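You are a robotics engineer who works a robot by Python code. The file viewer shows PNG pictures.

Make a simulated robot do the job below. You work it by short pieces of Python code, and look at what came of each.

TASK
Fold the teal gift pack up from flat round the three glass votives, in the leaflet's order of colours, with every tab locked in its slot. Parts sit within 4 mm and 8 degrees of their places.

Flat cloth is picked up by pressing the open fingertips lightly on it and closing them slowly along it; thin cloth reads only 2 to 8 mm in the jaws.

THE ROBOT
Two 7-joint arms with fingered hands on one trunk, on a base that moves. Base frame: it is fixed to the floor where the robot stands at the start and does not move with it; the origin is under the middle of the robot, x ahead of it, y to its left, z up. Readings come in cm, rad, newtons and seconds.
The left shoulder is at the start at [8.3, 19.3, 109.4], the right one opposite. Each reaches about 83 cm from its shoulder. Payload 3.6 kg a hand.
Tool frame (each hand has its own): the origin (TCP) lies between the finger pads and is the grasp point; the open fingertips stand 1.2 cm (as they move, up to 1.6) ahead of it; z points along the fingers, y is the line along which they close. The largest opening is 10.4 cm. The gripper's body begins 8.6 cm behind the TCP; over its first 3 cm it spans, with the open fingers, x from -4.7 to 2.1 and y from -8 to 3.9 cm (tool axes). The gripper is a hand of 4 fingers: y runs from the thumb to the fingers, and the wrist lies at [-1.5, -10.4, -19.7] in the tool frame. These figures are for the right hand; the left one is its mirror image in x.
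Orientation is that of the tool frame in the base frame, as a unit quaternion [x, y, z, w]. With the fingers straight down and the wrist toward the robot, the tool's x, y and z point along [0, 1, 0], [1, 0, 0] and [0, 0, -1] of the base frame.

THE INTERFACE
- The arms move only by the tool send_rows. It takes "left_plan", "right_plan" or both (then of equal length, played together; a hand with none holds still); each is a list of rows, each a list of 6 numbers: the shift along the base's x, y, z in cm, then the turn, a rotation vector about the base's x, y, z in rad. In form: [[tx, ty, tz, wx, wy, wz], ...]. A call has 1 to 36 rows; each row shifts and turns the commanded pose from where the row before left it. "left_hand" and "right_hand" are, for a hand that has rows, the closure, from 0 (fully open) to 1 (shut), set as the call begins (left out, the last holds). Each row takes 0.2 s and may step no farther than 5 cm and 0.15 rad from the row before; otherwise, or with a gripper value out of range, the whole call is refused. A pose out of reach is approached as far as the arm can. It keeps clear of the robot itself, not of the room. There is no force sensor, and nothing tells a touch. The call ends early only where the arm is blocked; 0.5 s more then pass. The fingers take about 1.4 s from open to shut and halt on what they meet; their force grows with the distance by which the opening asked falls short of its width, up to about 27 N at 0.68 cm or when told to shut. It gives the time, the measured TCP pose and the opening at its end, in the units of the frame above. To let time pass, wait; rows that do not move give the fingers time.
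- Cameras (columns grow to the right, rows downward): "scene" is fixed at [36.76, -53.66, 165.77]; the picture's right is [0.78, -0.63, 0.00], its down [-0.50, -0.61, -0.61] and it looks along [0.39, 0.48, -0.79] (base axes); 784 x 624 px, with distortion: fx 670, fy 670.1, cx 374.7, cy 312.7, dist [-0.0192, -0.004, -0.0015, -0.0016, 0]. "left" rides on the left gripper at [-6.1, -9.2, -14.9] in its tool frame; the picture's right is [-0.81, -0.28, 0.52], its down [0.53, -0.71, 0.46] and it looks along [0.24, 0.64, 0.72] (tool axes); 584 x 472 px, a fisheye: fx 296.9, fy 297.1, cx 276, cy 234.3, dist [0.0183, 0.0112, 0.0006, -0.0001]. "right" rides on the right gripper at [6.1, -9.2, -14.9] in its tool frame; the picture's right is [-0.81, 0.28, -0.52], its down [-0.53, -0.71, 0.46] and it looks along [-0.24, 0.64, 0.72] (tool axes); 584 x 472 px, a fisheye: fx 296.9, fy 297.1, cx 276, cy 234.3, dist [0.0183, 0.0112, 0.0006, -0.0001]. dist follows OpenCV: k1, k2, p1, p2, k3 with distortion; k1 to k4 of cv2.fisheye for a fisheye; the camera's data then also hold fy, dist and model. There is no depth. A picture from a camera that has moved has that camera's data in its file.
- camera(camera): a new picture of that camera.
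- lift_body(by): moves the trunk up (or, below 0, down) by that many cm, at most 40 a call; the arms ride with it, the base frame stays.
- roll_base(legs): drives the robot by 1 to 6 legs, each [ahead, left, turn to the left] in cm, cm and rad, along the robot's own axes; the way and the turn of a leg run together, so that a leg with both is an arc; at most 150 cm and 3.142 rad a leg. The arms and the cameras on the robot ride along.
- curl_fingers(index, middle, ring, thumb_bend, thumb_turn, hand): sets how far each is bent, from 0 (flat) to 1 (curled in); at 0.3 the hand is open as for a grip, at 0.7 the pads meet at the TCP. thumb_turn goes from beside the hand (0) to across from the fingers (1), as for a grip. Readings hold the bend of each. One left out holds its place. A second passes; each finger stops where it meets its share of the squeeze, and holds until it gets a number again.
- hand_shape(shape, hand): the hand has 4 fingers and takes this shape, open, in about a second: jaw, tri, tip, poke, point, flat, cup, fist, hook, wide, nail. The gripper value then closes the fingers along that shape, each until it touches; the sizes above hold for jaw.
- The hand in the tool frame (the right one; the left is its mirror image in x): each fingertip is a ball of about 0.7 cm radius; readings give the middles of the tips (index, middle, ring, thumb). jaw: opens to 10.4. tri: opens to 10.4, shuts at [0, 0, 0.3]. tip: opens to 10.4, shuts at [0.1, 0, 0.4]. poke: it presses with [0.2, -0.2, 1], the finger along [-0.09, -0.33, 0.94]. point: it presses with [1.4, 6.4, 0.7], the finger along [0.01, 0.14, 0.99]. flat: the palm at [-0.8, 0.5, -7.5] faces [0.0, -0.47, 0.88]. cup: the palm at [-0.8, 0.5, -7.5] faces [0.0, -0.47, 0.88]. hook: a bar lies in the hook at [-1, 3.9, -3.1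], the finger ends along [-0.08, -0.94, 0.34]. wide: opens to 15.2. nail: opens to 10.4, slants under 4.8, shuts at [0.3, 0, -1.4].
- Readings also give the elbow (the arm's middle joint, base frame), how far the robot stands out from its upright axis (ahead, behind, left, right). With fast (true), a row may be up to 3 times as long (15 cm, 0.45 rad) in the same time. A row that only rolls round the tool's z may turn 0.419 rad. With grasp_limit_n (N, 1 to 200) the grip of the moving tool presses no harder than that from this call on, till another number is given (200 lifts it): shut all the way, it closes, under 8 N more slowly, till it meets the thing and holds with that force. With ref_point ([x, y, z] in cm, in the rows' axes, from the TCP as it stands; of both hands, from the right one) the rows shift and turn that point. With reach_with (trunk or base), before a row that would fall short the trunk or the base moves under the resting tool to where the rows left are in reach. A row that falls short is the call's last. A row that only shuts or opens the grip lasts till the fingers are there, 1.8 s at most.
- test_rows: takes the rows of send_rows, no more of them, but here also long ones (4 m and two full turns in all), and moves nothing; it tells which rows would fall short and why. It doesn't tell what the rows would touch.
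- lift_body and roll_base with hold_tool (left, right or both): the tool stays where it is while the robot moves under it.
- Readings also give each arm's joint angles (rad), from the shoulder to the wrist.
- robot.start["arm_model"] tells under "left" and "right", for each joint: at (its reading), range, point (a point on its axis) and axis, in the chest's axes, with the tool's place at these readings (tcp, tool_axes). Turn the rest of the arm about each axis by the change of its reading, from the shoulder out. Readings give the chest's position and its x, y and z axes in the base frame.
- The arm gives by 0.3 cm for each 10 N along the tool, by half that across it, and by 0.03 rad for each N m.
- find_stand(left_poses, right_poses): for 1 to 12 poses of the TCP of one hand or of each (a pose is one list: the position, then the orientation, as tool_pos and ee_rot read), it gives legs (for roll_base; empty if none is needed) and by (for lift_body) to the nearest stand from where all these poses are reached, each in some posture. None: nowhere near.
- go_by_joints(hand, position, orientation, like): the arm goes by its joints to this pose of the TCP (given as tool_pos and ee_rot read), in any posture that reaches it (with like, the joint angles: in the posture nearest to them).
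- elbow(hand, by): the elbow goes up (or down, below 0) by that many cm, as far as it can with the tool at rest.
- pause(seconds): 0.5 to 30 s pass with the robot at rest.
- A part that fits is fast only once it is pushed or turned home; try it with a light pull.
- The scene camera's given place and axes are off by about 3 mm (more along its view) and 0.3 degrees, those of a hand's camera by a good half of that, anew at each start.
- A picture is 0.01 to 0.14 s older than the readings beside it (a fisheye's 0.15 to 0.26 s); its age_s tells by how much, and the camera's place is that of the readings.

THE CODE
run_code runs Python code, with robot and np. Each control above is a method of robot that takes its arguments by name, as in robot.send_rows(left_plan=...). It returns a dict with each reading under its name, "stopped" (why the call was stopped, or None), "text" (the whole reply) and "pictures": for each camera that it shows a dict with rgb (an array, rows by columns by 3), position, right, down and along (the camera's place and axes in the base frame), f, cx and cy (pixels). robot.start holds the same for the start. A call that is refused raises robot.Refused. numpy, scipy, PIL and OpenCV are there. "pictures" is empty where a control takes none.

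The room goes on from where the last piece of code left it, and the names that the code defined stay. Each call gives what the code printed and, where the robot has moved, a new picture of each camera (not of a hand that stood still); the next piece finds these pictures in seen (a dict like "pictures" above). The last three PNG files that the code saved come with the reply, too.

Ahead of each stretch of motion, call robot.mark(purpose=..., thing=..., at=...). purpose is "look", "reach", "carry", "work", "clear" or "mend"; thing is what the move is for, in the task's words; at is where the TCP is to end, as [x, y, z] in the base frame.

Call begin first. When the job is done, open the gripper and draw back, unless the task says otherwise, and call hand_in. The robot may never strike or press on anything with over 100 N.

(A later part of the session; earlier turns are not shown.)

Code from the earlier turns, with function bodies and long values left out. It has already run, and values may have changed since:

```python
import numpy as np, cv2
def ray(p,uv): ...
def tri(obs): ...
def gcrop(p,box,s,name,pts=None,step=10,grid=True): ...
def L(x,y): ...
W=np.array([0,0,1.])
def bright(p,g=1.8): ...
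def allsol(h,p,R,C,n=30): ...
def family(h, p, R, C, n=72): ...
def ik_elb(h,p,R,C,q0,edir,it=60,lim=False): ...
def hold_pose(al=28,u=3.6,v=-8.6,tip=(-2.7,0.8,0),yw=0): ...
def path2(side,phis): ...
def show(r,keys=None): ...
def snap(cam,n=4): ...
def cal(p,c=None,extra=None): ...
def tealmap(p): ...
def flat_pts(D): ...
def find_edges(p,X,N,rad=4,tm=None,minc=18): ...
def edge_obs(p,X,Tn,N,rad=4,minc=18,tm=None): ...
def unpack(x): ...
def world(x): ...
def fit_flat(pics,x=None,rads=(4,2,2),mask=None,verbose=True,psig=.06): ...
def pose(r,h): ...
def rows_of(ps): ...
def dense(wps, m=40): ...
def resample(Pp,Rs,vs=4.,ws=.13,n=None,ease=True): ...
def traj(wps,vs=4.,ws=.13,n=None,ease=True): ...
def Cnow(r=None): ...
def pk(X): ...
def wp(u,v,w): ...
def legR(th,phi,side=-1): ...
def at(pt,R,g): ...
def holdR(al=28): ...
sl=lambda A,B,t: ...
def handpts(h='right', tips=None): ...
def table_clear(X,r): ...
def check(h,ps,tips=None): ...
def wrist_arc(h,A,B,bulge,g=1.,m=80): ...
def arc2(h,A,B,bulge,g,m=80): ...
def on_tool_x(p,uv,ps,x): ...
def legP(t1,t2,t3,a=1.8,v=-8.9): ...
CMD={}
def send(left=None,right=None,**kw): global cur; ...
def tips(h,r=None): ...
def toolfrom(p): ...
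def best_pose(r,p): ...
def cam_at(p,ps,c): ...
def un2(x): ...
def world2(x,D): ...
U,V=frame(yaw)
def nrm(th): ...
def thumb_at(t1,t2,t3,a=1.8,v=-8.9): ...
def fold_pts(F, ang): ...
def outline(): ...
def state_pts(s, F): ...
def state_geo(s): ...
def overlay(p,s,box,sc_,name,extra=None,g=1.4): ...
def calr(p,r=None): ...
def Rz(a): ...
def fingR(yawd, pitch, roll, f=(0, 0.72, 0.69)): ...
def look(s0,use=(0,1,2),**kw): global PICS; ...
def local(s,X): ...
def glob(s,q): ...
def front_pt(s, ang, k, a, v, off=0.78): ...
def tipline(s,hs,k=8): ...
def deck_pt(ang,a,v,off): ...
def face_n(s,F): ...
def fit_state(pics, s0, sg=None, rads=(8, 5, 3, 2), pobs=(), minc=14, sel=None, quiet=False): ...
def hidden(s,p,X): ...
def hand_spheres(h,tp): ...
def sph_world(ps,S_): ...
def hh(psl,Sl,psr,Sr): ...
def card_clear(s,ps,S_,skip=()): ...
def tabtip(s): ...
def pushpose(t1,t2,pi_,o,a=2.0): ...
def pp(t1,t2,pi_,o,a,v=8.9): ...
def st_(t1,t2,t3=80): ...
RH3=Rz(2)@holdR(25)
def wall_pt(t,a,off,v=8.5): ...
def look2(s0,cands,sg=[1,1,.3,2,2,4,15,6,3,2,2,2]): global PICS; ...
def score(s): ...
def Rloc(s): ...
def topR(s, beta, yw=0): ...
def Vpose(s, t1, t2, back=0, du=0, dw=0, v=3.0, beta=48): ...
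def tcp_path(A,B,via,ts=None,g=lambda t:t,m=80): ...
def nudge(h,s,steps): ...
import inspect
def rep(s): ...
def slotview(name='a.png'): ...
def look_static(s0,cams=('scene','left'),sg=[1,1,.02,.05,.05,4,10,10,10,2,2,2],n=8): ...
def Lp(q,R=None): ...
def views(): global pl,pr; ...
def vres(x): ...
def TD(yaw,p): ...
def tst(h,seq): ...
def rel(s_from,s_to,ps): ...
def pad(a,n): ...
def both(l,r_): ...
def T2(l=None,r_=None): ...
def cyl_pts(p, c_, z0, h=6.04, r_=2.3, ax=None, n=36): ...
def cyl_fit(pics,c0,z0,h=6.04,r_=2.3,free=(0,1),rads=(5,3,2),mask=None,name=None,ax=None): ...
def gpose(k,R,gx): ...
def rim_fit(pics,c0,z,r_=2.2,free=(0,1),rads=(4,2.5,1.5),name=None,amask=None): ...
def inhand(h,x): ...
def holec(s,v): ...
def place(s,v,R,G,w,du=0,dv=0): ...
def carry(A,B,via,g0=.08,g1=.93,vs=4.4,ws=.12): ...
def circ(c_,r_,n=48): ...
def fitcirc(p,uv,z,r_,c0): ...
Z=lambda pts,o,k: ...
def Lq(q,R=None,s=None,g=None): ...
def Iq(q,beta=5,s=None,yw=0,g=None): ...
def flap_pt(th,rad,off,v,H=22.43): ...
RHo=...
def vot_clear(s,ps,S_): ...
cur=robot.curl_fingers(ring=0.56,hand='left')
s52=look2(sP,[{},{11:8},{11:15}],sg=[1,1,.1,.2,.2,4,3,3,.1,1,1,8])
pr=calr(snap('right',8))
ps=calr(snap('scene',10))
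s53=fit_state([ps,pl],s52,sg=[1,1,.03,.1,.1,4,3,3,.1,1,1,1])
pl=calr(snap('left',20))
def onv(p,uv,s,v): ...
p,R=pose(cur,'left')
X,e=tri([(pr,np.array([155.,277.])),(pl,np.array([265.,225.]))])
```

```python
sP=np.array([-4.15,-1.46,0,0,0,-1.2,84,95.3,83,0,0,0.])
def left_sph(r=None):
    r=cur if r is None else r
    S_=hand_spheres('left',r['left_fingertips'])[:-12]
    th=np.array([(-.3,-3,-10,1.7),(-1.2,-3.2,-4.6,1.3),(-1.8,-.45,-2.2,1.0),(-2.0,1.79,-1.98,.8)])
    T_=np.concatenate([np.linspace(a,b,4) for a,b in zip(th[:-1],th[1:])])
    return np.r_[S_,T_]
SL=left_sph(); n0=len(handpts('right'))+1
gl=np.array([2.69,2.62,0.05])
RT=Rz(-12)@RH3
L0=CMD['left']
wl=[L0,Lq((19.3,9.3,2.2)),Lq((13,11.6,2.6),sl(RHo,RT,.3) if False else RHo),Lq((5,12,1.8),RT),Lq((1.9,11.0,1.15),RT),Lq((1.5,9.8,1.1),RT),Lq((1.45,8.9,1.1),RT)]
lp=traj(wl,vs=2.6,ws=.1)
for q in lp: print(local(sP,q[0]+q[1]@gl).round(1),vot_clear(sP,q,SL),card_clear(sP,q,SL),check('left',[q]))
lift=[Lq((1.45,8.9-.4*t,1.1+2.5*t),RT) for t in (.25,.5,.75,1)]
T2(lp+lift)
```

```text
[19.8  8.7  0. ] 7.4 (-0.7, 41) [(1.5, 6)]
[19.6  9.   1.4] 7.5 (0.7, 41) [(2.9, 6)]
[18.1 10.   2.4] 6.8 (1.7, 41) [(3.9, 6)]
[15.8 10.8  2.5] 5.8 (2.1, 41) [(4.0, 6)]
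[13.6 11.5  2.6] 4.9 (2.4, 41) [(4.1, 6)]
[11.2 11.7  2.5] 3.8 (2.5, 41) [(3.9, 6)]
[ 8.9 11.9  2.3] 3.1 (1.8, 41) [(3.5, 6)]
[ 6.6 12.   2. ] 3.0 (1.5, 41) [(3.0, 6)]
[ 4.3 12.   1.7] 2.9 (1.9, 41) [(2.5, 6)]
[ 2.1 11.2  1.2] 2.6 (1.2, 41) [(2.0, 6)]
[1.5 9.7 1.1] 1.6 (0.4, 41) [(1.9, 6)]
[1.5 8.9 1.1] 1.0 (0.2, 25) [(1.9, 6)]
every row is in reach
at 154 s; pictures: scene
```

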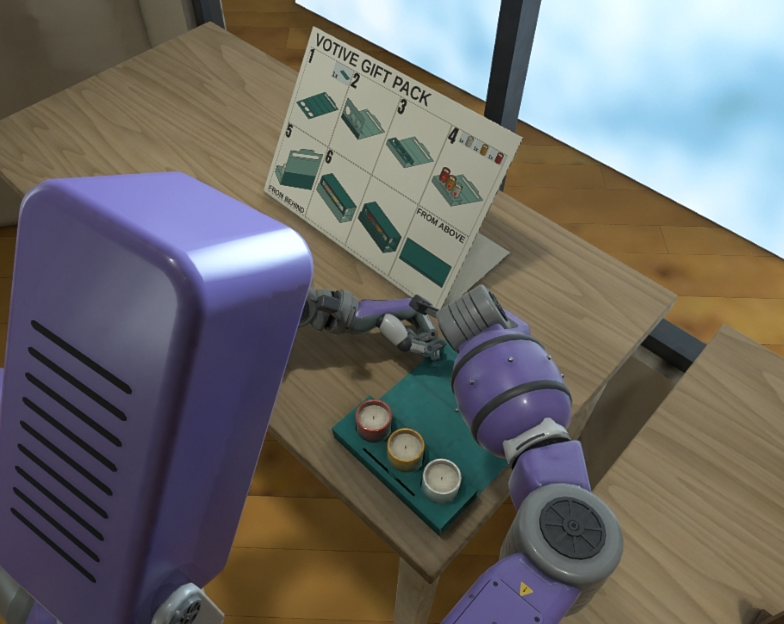

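```python
gi=np.array([0.09,2.78,-1.34])
P0=CMD['right']; print(local(sP,P0[0]+P0[1]@gi))
rp=traj([P0,Iq((28.3,3.2,.75),7),Iq((28.9,3.0,.7),18)],n=7)
l_,r_=both([L0]*2+lp,rp); T2(l_,r_)
robot.mark(purpose='mend',thing='gift pack: tilt it by its deck so the flap tab rises',at=list(map(float,lp[-1][0])))
r=send(left=l_,right=r_)
s54=look(sP,sg=[1,1,.05,.1,.1,4,3,3,2,1,1,1])
print(local(s54,tips('left'))[2].round(2),local(s54,tips('right'))[[0,3]].round(2))
pl=calr(snap('left',8)); gcrop(bright(pl,1.6),(150,200,420,420),4,'a.png',step=20,pts=tips('left'))
```

```text
[27.09   3.463  0.38 ]
every row is in reach
left pk [-5.22  6.72  3.35] err [ 0.06 -0.06 -0.21] [ 0.    -0.003 -0.004] q [ 0.37  0.99 -0.14  2.24  1.68 -0.6   0.46] w 3.3
right pk [21.89  0.8   0.35] err [ 0.14 -0.11  0.07] [ 0.001 -0.003  0.001] q [ 2.03 -0.09 -1.5   0.61 -1.93  1.28 -2.38] w 4.16
stopped None t 156.7
[71, 97, 79] med 0.3 pos [-4.46 -1.33  0.05] rot [-0.4  0.  -1.5] H [87.5 91.  83.   0.3 -0.2  0.4]
[1.8  8.75 0.86] [[29.37  2.93  0.85]
 [23.97  2.88  2.57]]
at 157 s; pictures: scene, right, left, a.png
```

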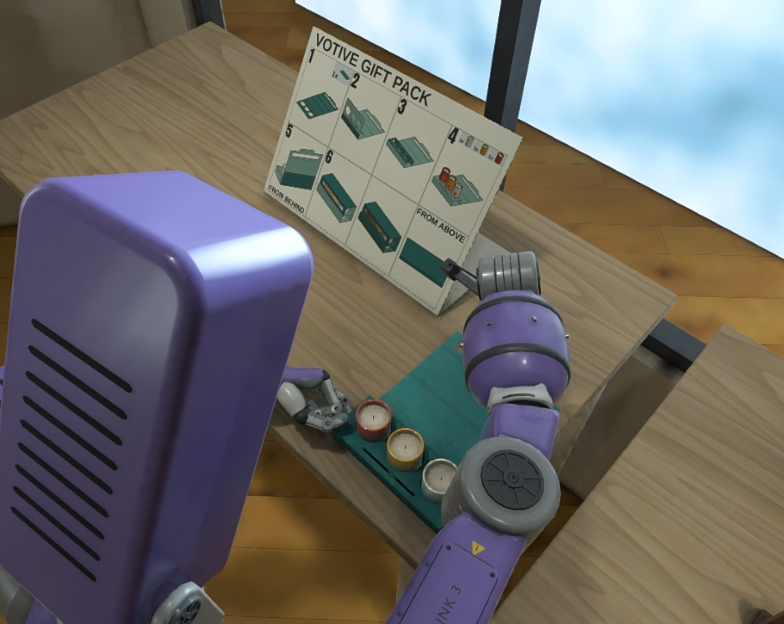

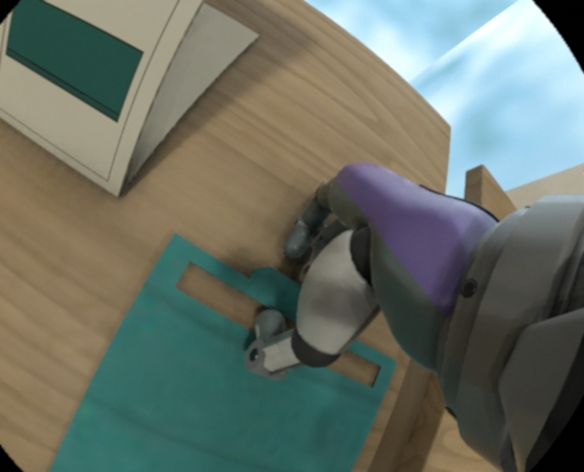

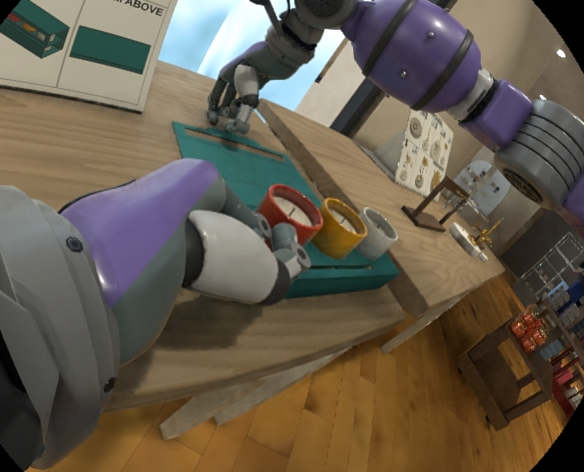

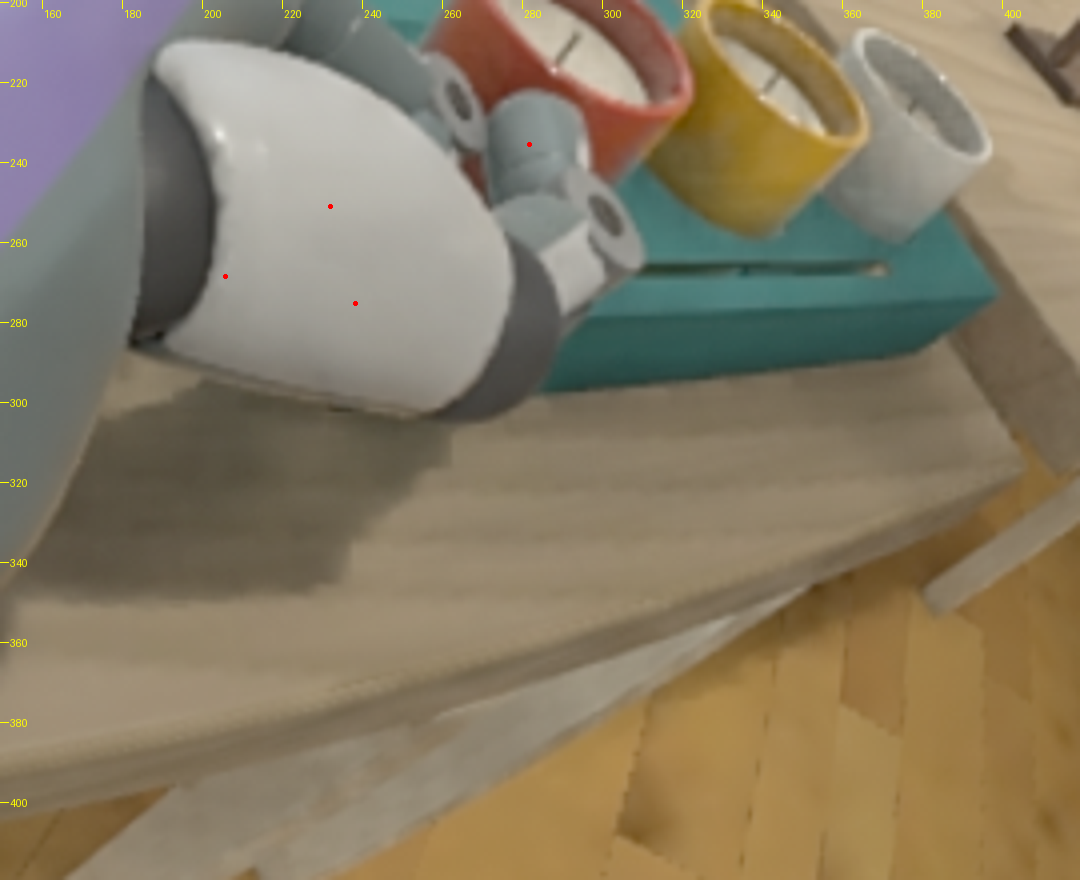

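```python
sP=s54.copy(); sP[2:5]=0; sP[9:]=0
LT0=CMD['left']
lp=nudge('left',sP,[(0,-.0,.5),(0,-.05,1.1),(0,-.17,1.7),(0,-.3,2.3),(0,-.42,2.8),(0,-.5,3.1),(0,-.52,3.2)])
robot.mark(purpose='work',thing='gift pack: tilt it so the flap tab rises',at=list(map(float,lp[-1][0])))
r=send(left=lp)
def rolled(s,a):
    s2=s.copy(); s2[3]=a; piv=glob(s,(4,-9.81,-.2)); d=piv-glob(s2,(4,-9.81,-.2)); s2[:3]+=d@np.array([U,V,W]).T; return s2
PICS=[calr(snap(c_,4)) for c_ in('scene','left','right')]; best=None
for a in (3,5,6.5,8):
    s_=fit_state(PICS,rolled(sP,a),sg=[1,1,.5,3,1,4,2,2,1,3,2,1],quiet=True); sc_=score(s_)
    if best is None or sc_>best[0]: best=(sc_,s_)
s55=best[1]; print(best[0],s55.round(1)); print(pk(state_pts(s55,np.array([[27.5,3.],[27.5,0],[26.15,9.8],[22.4,3]]))).round(2),pk(tips('right'))[[0,3]].round(2))
overlay(PICS[1],s55,(140,60,420,330),4,'a.png')
```

```text
left pk [-5.3   6.34  6.63] err [-0.    0.07 -0.13] [-0.002 -0.002 -0.001] q [ 0.41  1.05 -0.12  2.31  1.64 -0.6   0.61] w 3.3
right pk [21.89  0.82  0.36] err [ 0.14 -0.09  0.08] [ 0.001 -0.003  0.001] q [ 2.03 -0.09 -1.5   0.61 -1.93  1.28 -2.38] w 4.16
stopped None t 158.6
230 [-4.4 -1.4  0.9  5.4  0.6 -1.6 87.8 90.6 83.   2.1 -0.5 -0.1]
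[[23.15  0.78  1.37]
 [23.06 -2.21  1.09]
 [21.99  7.59  2.  ]
 [18.05  0.93  1.31]] [[24.98  0.86  0.89]
 [19.58  0.97  2.62]]
at 159 s; pictures: scene, left, a.png
```

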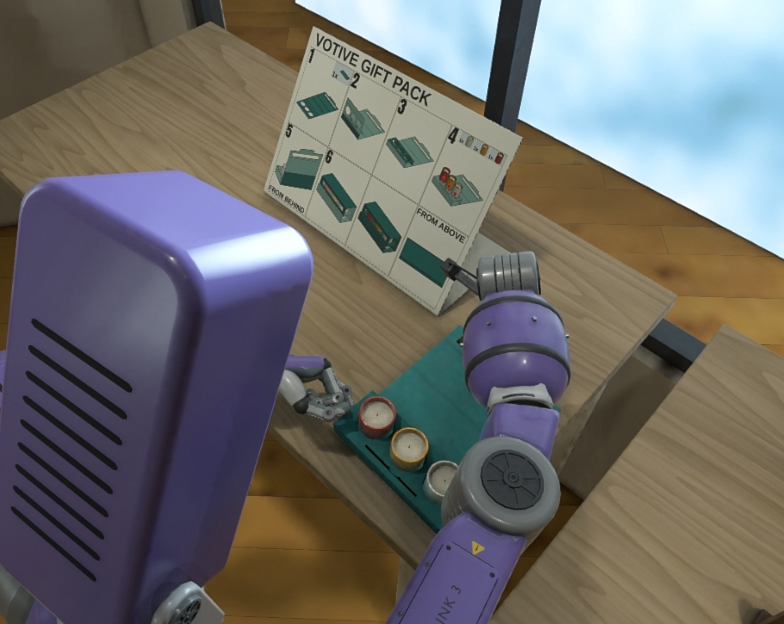

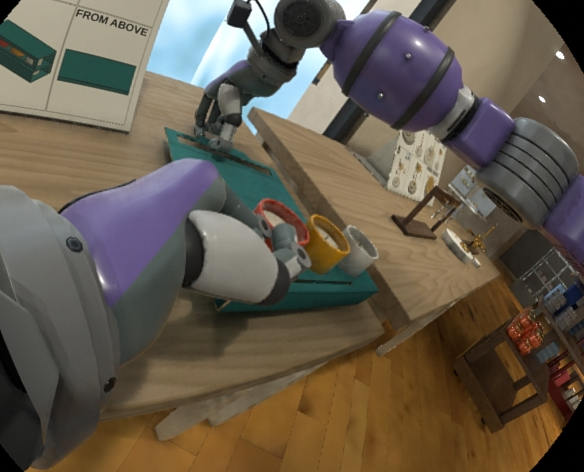

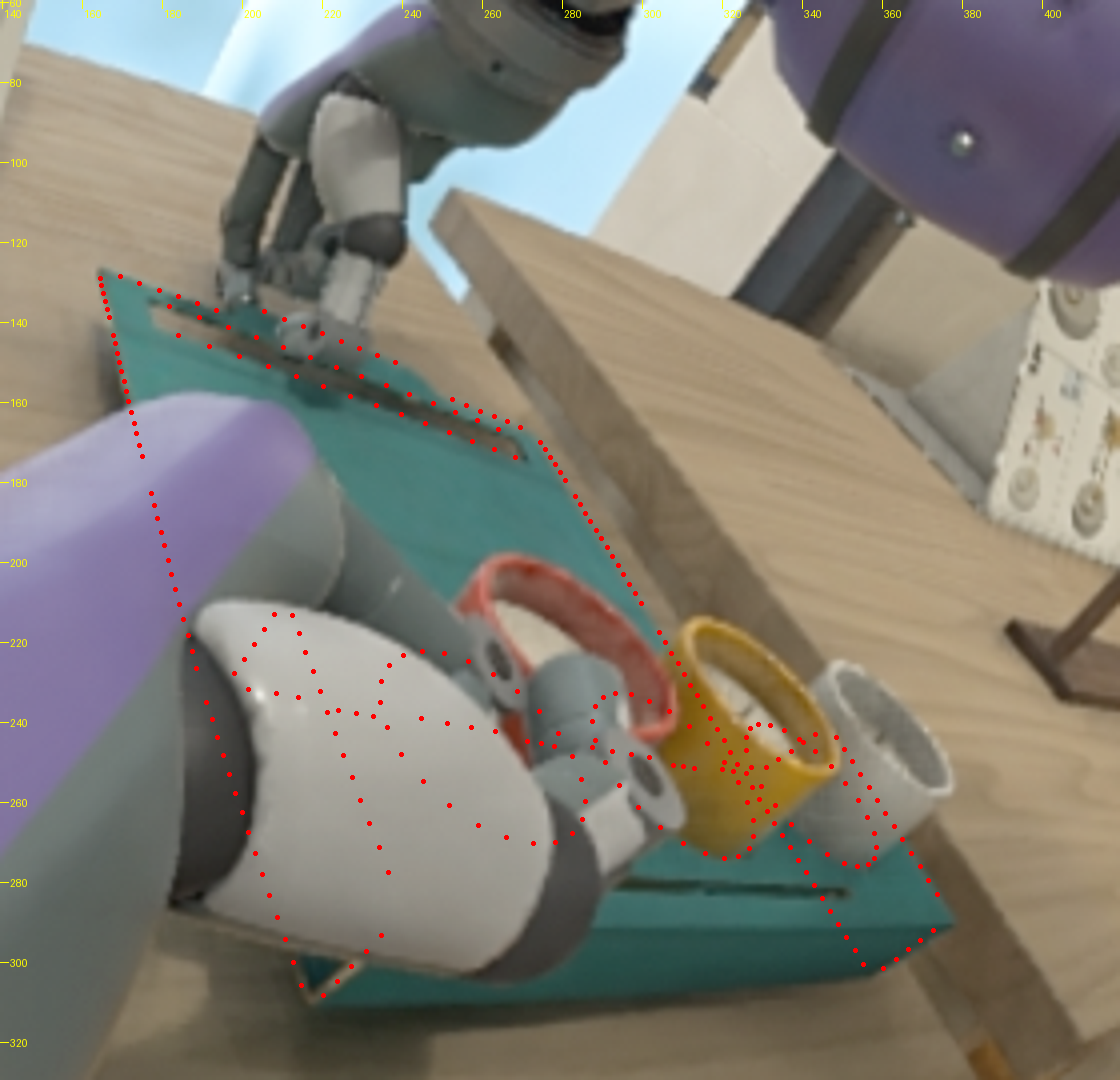

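```python
lp=nudge('left',sP,[(0,-.05,.3),(0,-.1,.55)])
rp=nudge('right',sP,[(-.2,0,-.1),(-.5,0,-.2),(-1.0,0,-.2),(-1.5,0,-.2),(-2.0,0,-.2),(-2.3,0,-.2),(-2.4,0,-.2)])
l_,r_=both(lp,rp)
robot.mark(purpose='work',thing='window flap: fingertip under its tab',at=list(map(float,rp[-1][0])))
r=send(left=l_,right=r_)
PICS=[calr(snap(c_,4)) for c_ in('scene','left','right')]; best=None
for a,h in ((5.5,0),(6.5,0),(7,0),(6.5,2)):
    s_=rolled(sP,a); s_[9]=h; s_=fit_state(PICS,s_,sg=[1,1,.5,3,1,4,2,2,1,3,2,1],quiet=True); sc_=score(s_)
    if best is None or sc_>best[0]: best=(sc_,s_)
s56=best[1]; print(best[0],s56.round(1)); print(pk(state_pts(s56,np.array([[27.5,3.],[27.5,0],[26.15,9.8],[22.4,3]]))).round(2),pk(tips('right'))[[0,3]].round(2))
gcrop(bright(PICS[2],1.6),(140,170,360,390),4.5,'b.png',step=20)
```

```text
left pk [-5.31  6.15  7.27] err [-0.01 -0.02 -0.04] [ 0.    -0.002 -0.001] q [ 0.42  1.05 -0.12  2.32  1.62 -0.61  0.64] w 3.3
right pk [19.61  0.91  0.16] err [ 0.27 -0.06  0.08] [ 0.004 -0.006  0.   ] q [ 2.02  0.01 -1.52  0.87 -1.96  1.32 -2.22] w 4.18
stopped None t 160.6
268 [-4.6 -1.9  0.7  4.1 -0.8 -0.2 88.4 75.4 83.   0.3  0.6 -0.2]
[[22.91  0.99  1.49]
 [22.9  -2.    1.28]
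 [21.59  7.78  1.94]
 [17.81  1.02  1.37]] [[22.7   0.95  0.7 ]
 [17.3   1.05  2.41]]
at 161 s; pictures: scene, right, left, b.png
```

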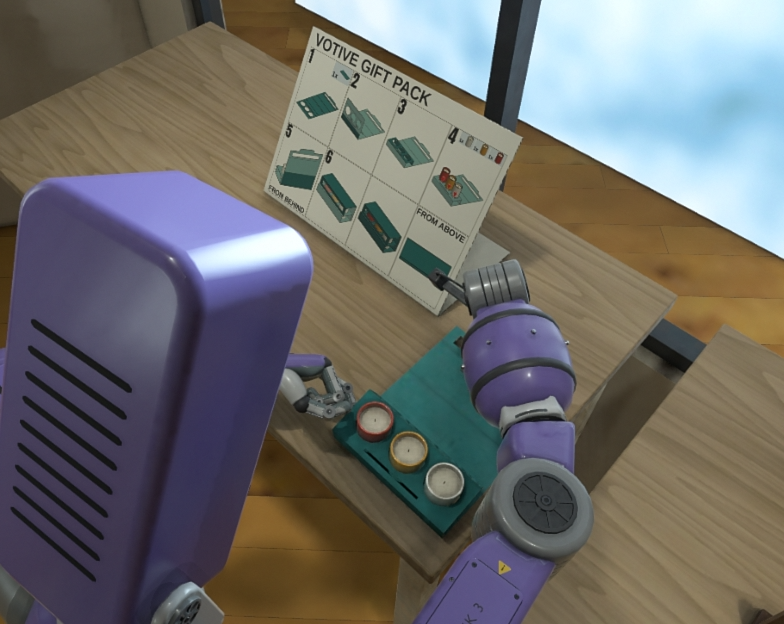

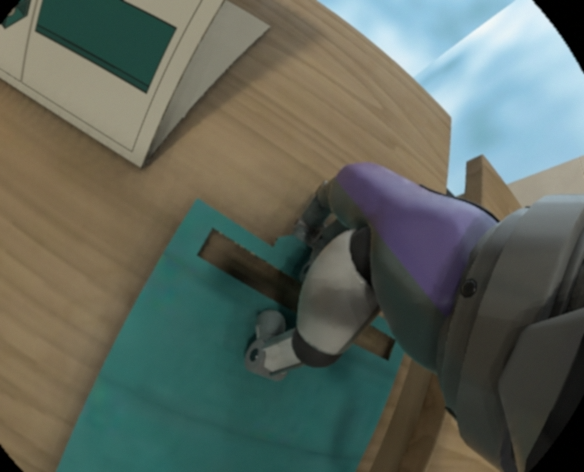

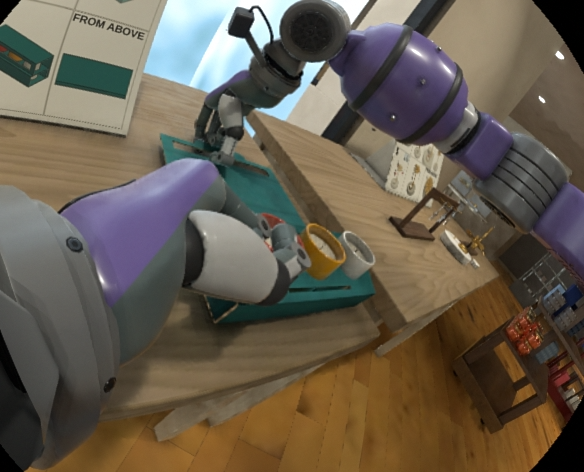

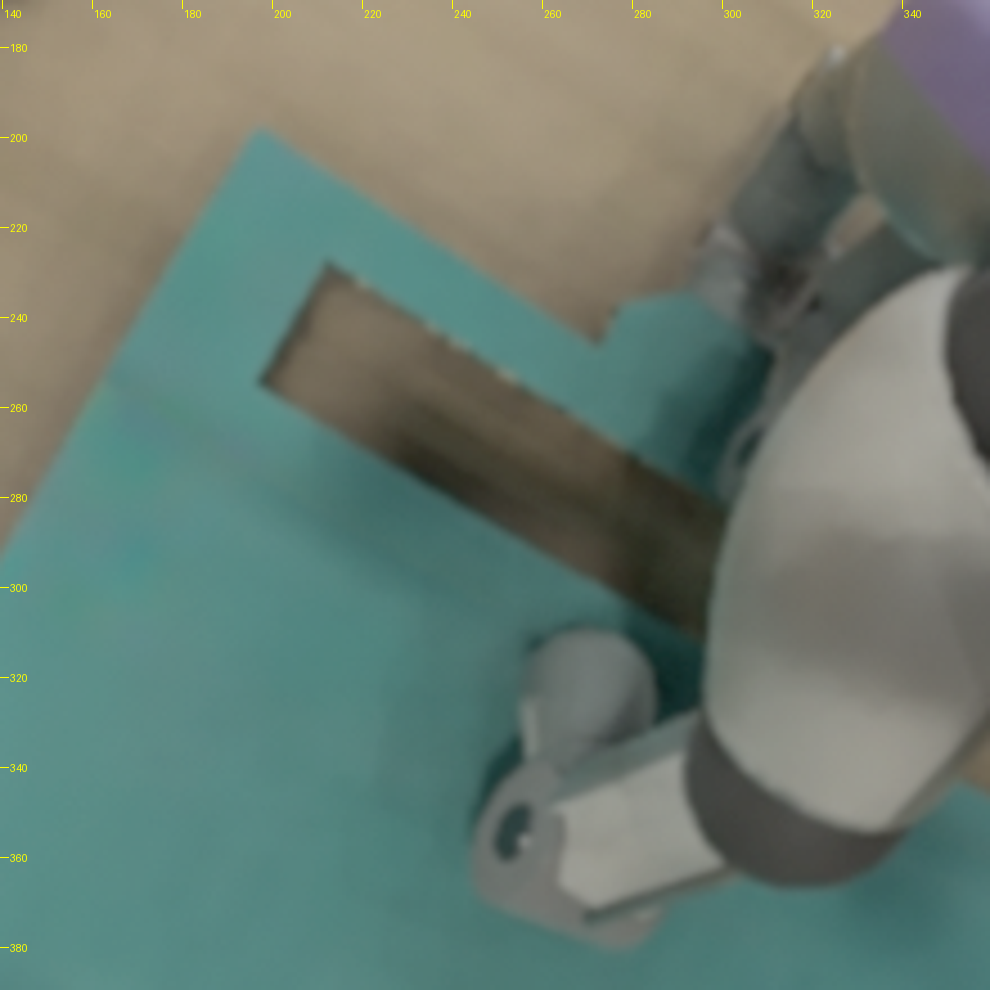

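```python
ps=calr(snap('scene',10)); pl=calr(snap('left',10))
gcrop(bright(ps,1.6),(300,370,500,545),5.2,'a.png',grid=False)
overlay(ps,s56,(300,370,500,545),5.2,'b.png',g=1.6)
gcrop(bright(pl,1.6),(170,170,400,340),5,'c.png',grid=False)
print(local(s56,tips('left'))[2], cur['left_fingertips'])
```

```text
[1.687 9.018 3.51 ] [[-0.59, -0.54, -5.72], [1.01, -0.66, -5.86], [2.66, 2.22, 0.0], [-2.0, 1.79, -1.98]]
at 161 s; pictures: a.png, b.png, c.png
```

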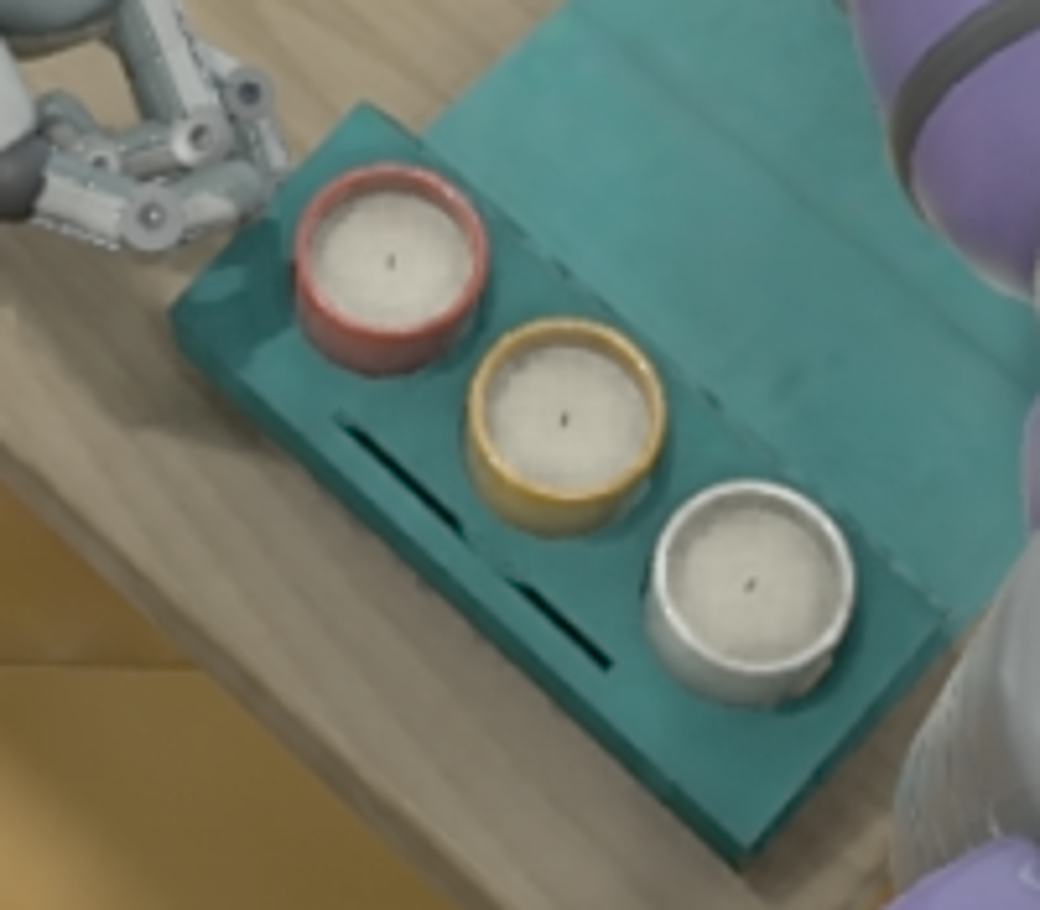

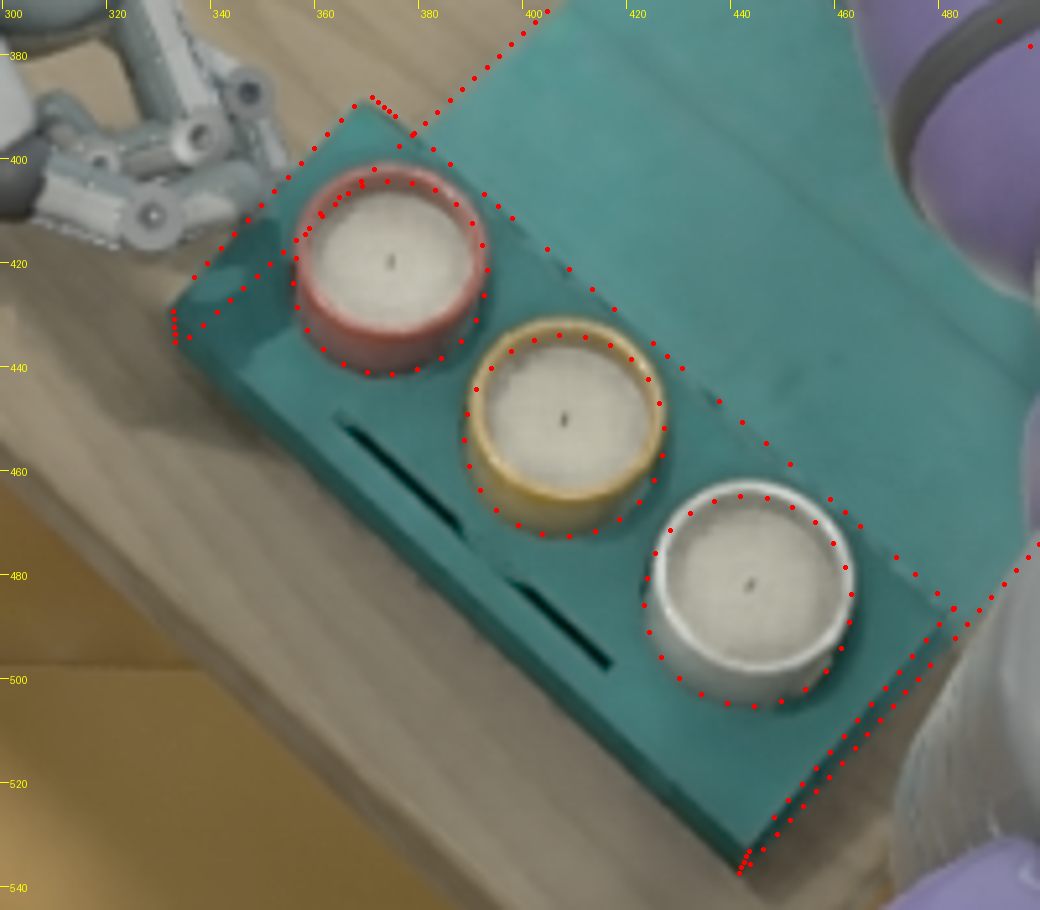

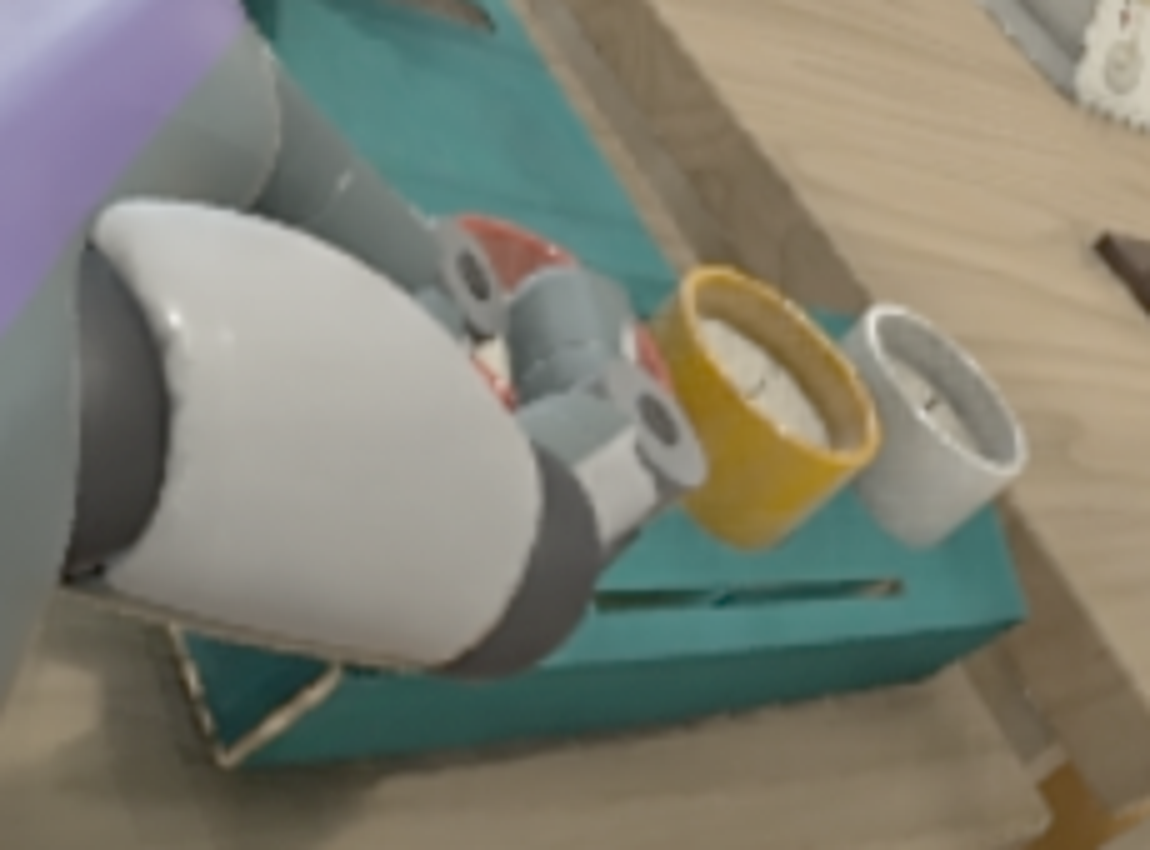

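```python
sP=np.array([-4.6,-1.9,0,0,0,-0.3,88,76,80,0,0,0.])
L0=CMD['left']; print(local(sP,L0[0]+L0[1]@gl),local(sP,LT0[0]+LT0[1]@gl))
dn=[L0]+[Lq((1.85,8.8+.5*t,4.85-3.7*t),RT) for t in (.12,.32,.55,.75,.9,1)]
wl=[dn[-1],Lq((2.0,10.3,1.15),RT),Lq((3.0,11.8,1.5),RT),Lq((7,12.3,2.4),RT),Lq((13,11.8,3.2),RHo),Lq((18.8,9.6,3.2),RHo),Lq((19.7,8.6,2.5),RHo)]
lp=dn+traj(wl,vs=2.8,ws=.1)[1:]
for q in lp[6:]: print(local(sP,q[0]+q[1]@gl).round(1),vot_clear(sP,q,SL),card_clear(sP,q,SL))
rp=nudge('right',sP,[(0,0,0),(-.1,0,0),(-.25,0,.03),(-.45,0,.06),(-.65,0,.1),(-.75,0,.12)])
l_,r_=both(lp,rp); T2(l_,r_)
robot.mark(purpose='reach',thing='lid: hold it down beside the flap crease',at=list(map(float,lp[-1][0])))
r=send(left=l_,right=r_)
s57=look2(sP,[{9:4,10:1},{9:2,10:2,11:3},{9:5}],sg=[1,1,.05,.2,.3,4,3,5,2,3,3,3])
print(local(s57,state_pts(s57,np.array([[27.5,3.],[22.43,3],[19.7,9]]))).round(2),local(s57,tips('right'))[[0,3]].round(2),local(s57,tips('left'))[2].round(2))
```

```text
[2.024 8.699 4.85 ] [2.037 9.318 1.1  ]
[1.8 9.3 1.2] 1.0 (0.4, 25)
[ 2.1 10.7  1.2] 2.2 (0.8, 41)
[ 3.9 12.1  1.8] 3.1 (2.2, 41)
[ 6.3 12.3  2.3] 3.6 (2.5, 41)
[ 8.7 12.3  2.7] 3.8 (1.7, 41)
[11. 12.  3.] 4.2 (2.6, 41)
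[13.3 11.7  3.2] 5.2 (3.0, 41)
[15.7 11.   3.2] 6.1 (2.7, 41)
[17.9 10.1  3.2] 7.1 (2.5, 41)
[19.3  9.2  3. ] 7.6 (2.3, 41)
[19.7  8.6  2.5] 7.6 (1.8, 41)
every row is in reach
left pk [12.41  5.25  4.65] err [-0.09 -0.01 -0.16] [-0.001  0.001 -0.007] q [ 1.07  0.73 -0.49  1.8   1.31 -0.8   0.76] w 3.3
right pk [18.68  0.86  0.18] err [ 0.08 -0.12 -0.02] [ 0.    -0.003 -0.   ] q [ 2.02  0.04 -1.52  0.94 -1.97  1.34 -2.18] w 4.14
stopped None t 164.8
score 253 pos [-5.27 -1.95 -0.02] rot [0.  0.6 2.1] H [86.  77.6 80.1  3.8  1.9 -0.7]
[[27.43  3.    1.62]
 [22.38  3.    1.18]
 [19.66  9.    0.91]] [[27.13  1.83  1.  ]
 [21.72  2.15  2.67]] [20.59  7.75  2.45]
at 165 s; pictures: scene, right, left
```

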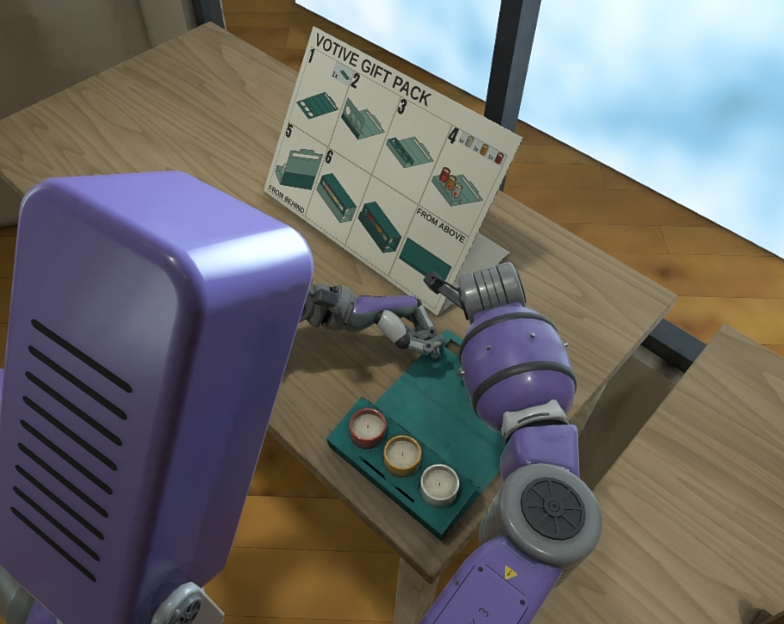

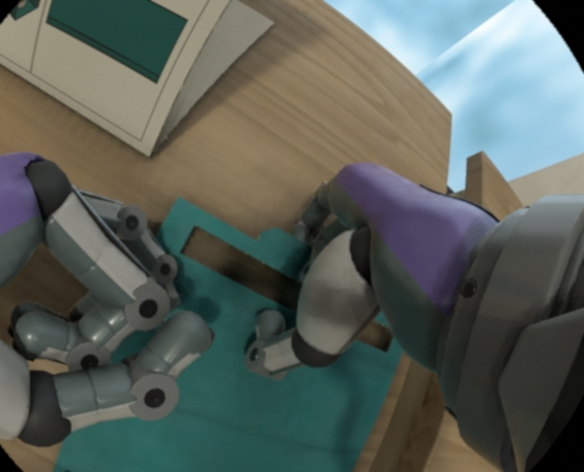

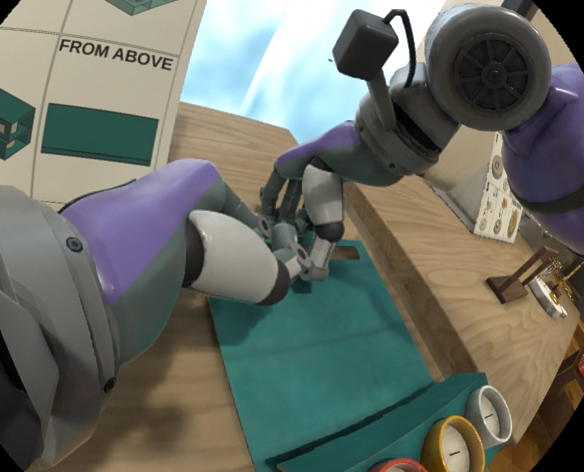

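```python
sP=s57.copy(); sP[2:5]=0; sP[9:]=0; sP[0]+=0.0
gl=np.array(cur['left_fingertips'][2]); print(gl)
lp=traj([CMD['left'],Lq((19.8,8.4,1.5)),Lq((19.7,8.5,0.0))],n=6)
P0=CMD['right']; q0=local(sP,P0[0]+P0[1]@gi); print(q0)
def Iv(q,beta): return at(glob(sP,q),topR(sP,beta,-1.),gi)
rp=[P0]*4+[(P0[0]+Rloc(sP)@np.array([d,0,0]),P0[1]) for d in (-.1,-.25,-.35)]
rp+=[Iv(flap_pt(t,4.3,.8,2.0+.01*t),b) for t,b in ((30,17.5),(38,17),(47,16.5),(55,16),(60,16))]
l_,r_=both(lp,rp); T2(l_,r_)
robot.mark(purpose='work',thing='window flap: fold it up on its crease',at=list(map(float,rp[-1][0])))
r=send(left=l_,right=r_)
s58=look2(sP,[{11:a} for a in (40,48,55,62)],sg=[1,1,.05,.2,.3,4,3,5,2,1,1,8])
print(local(s58,tips('right'))[[0,3]].round(2),local(s58,tips('left'))[2].round(2))
overlay(PICS[2],s58,(120,130,400,410),3.6,'a.png')
```

```text
[2.78 2.59 0.11]
[27.023  1.946  0.62 ]
every row is in reach
left pk [11.6   5.94  3.18] err [0.12 0.   0.76] [-0.003 -0.02  -0.004] q [ 1.    0.75 -0.47  1.81  1.33 -0.74  0.7 ] w 3.3
right pk [16.95  1.16  2.75] err [ 0.11 -0.28  0.05] [-0.003 -0.001 -0.004] q [ 2.06  0.11 -1.52  1.13 -1.98  1.38 -2.11] w 4.24
stopped None t 167.5
score 276 pos [-5.34 -1.97 -0.01] rot [-0.1 -0.   2.2] H [86.4 76.5 82.4  0.3 -0.2 52.9]
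[[25.54  2.19  3.23]
 [20.02  2.41  4.94]] [19.91  8.51  0.96]
at 168 s; pictures: scene, right, left, a.png
```

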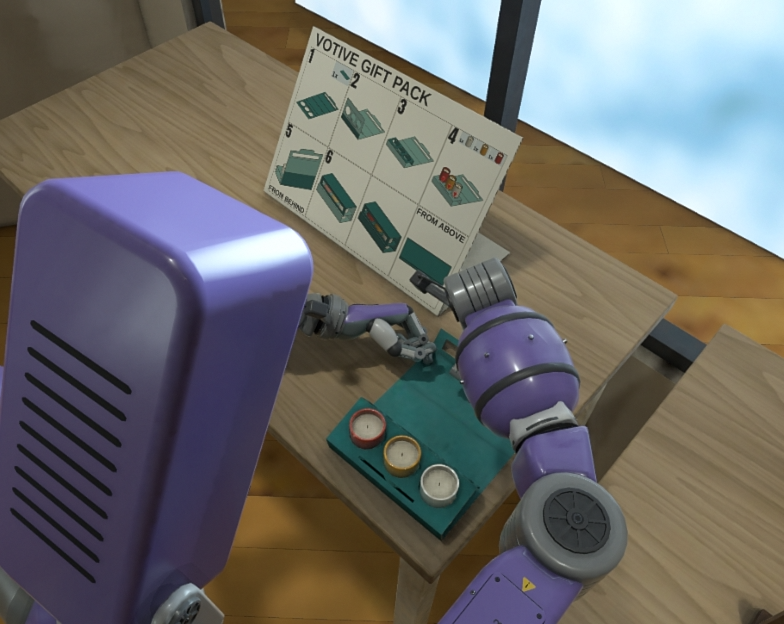

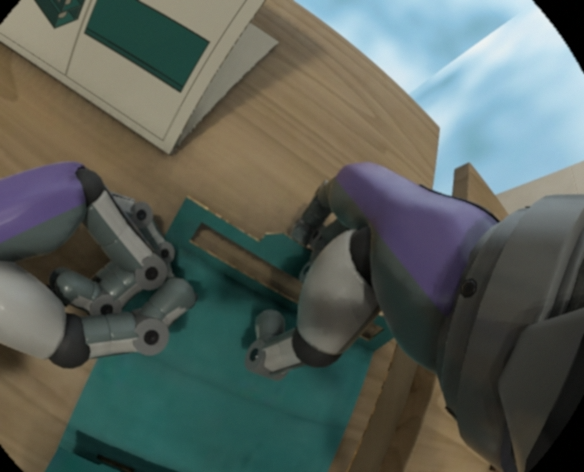

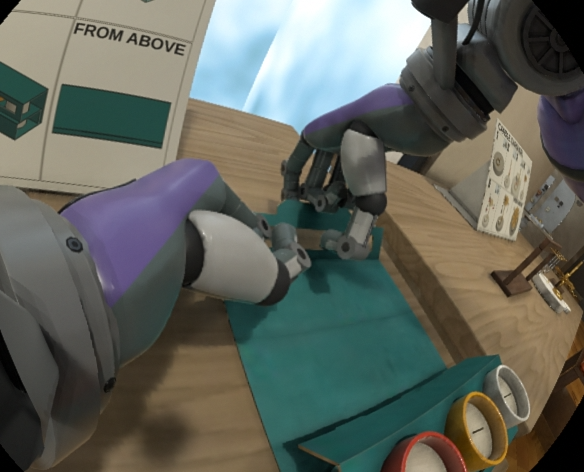

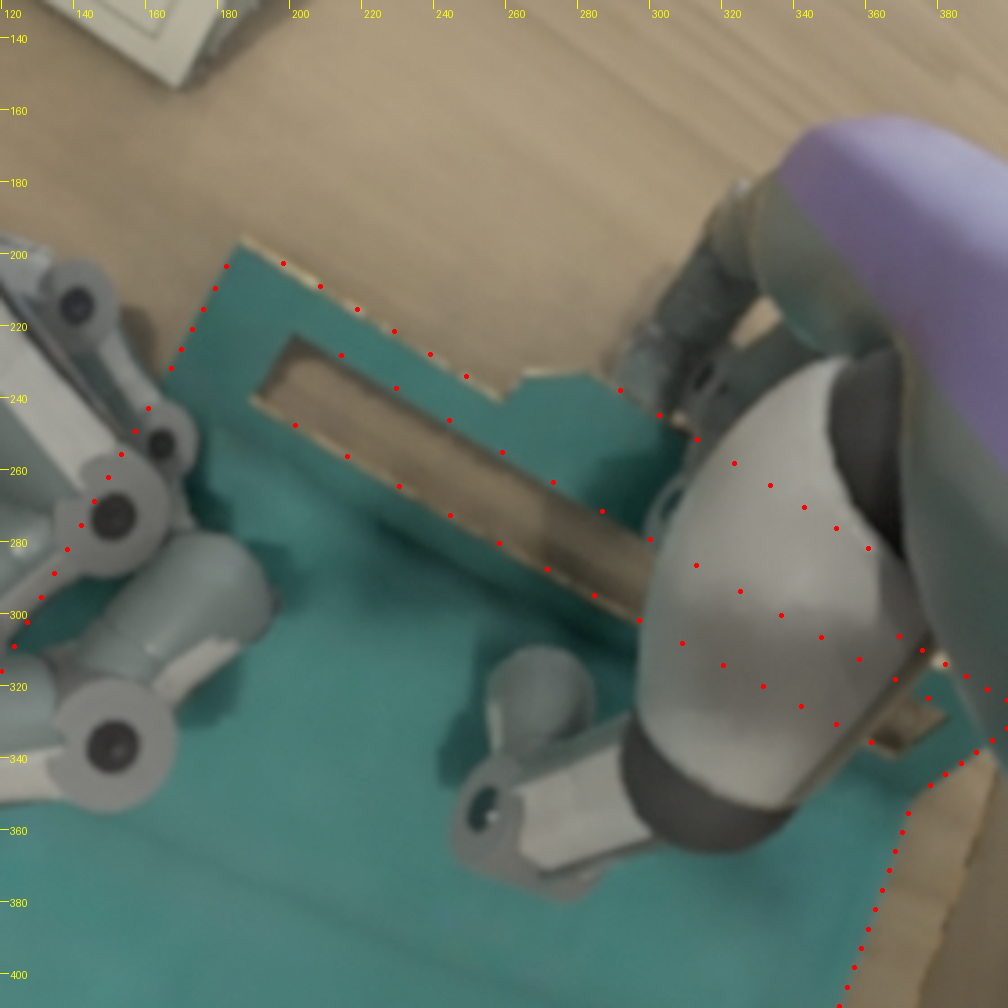

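```python
pr=PICS[2]; ps=calr(snap('scene',10))
gcrop(bright(ps,1.6),(385,320,465,385),13,'a.png',step=10,pts=tips('left')[2:3])
p,R=pose(cur,'left')
# ring finger joints: ray from the right camera cut with the finger's plane (tool x = 2.7 minus half a finger width)
for nm,uv in (('DIP',(164.3,252.5)),('PIP',(140.8,214.3))):
    o=(pr['position']-p)@R; d=ray(pr,np.array(uv))[0]@R; X=o+d*(2.0-o[0])/d[0]; X[0]=2.72
    print(nm,X.round(2),local(s58,p+R@X).round(2))
print(cur['left_fingertips'][2])
```

```text
DIP [ 2.72  3.75 -1.36] [21.16  9.6   1.68]
PIP [ 2.72  4.51 -3.99] [22.03 11.78  3.09]
[2.7, 2.55, 0.0]
at 168 s; pictures: a.png
```

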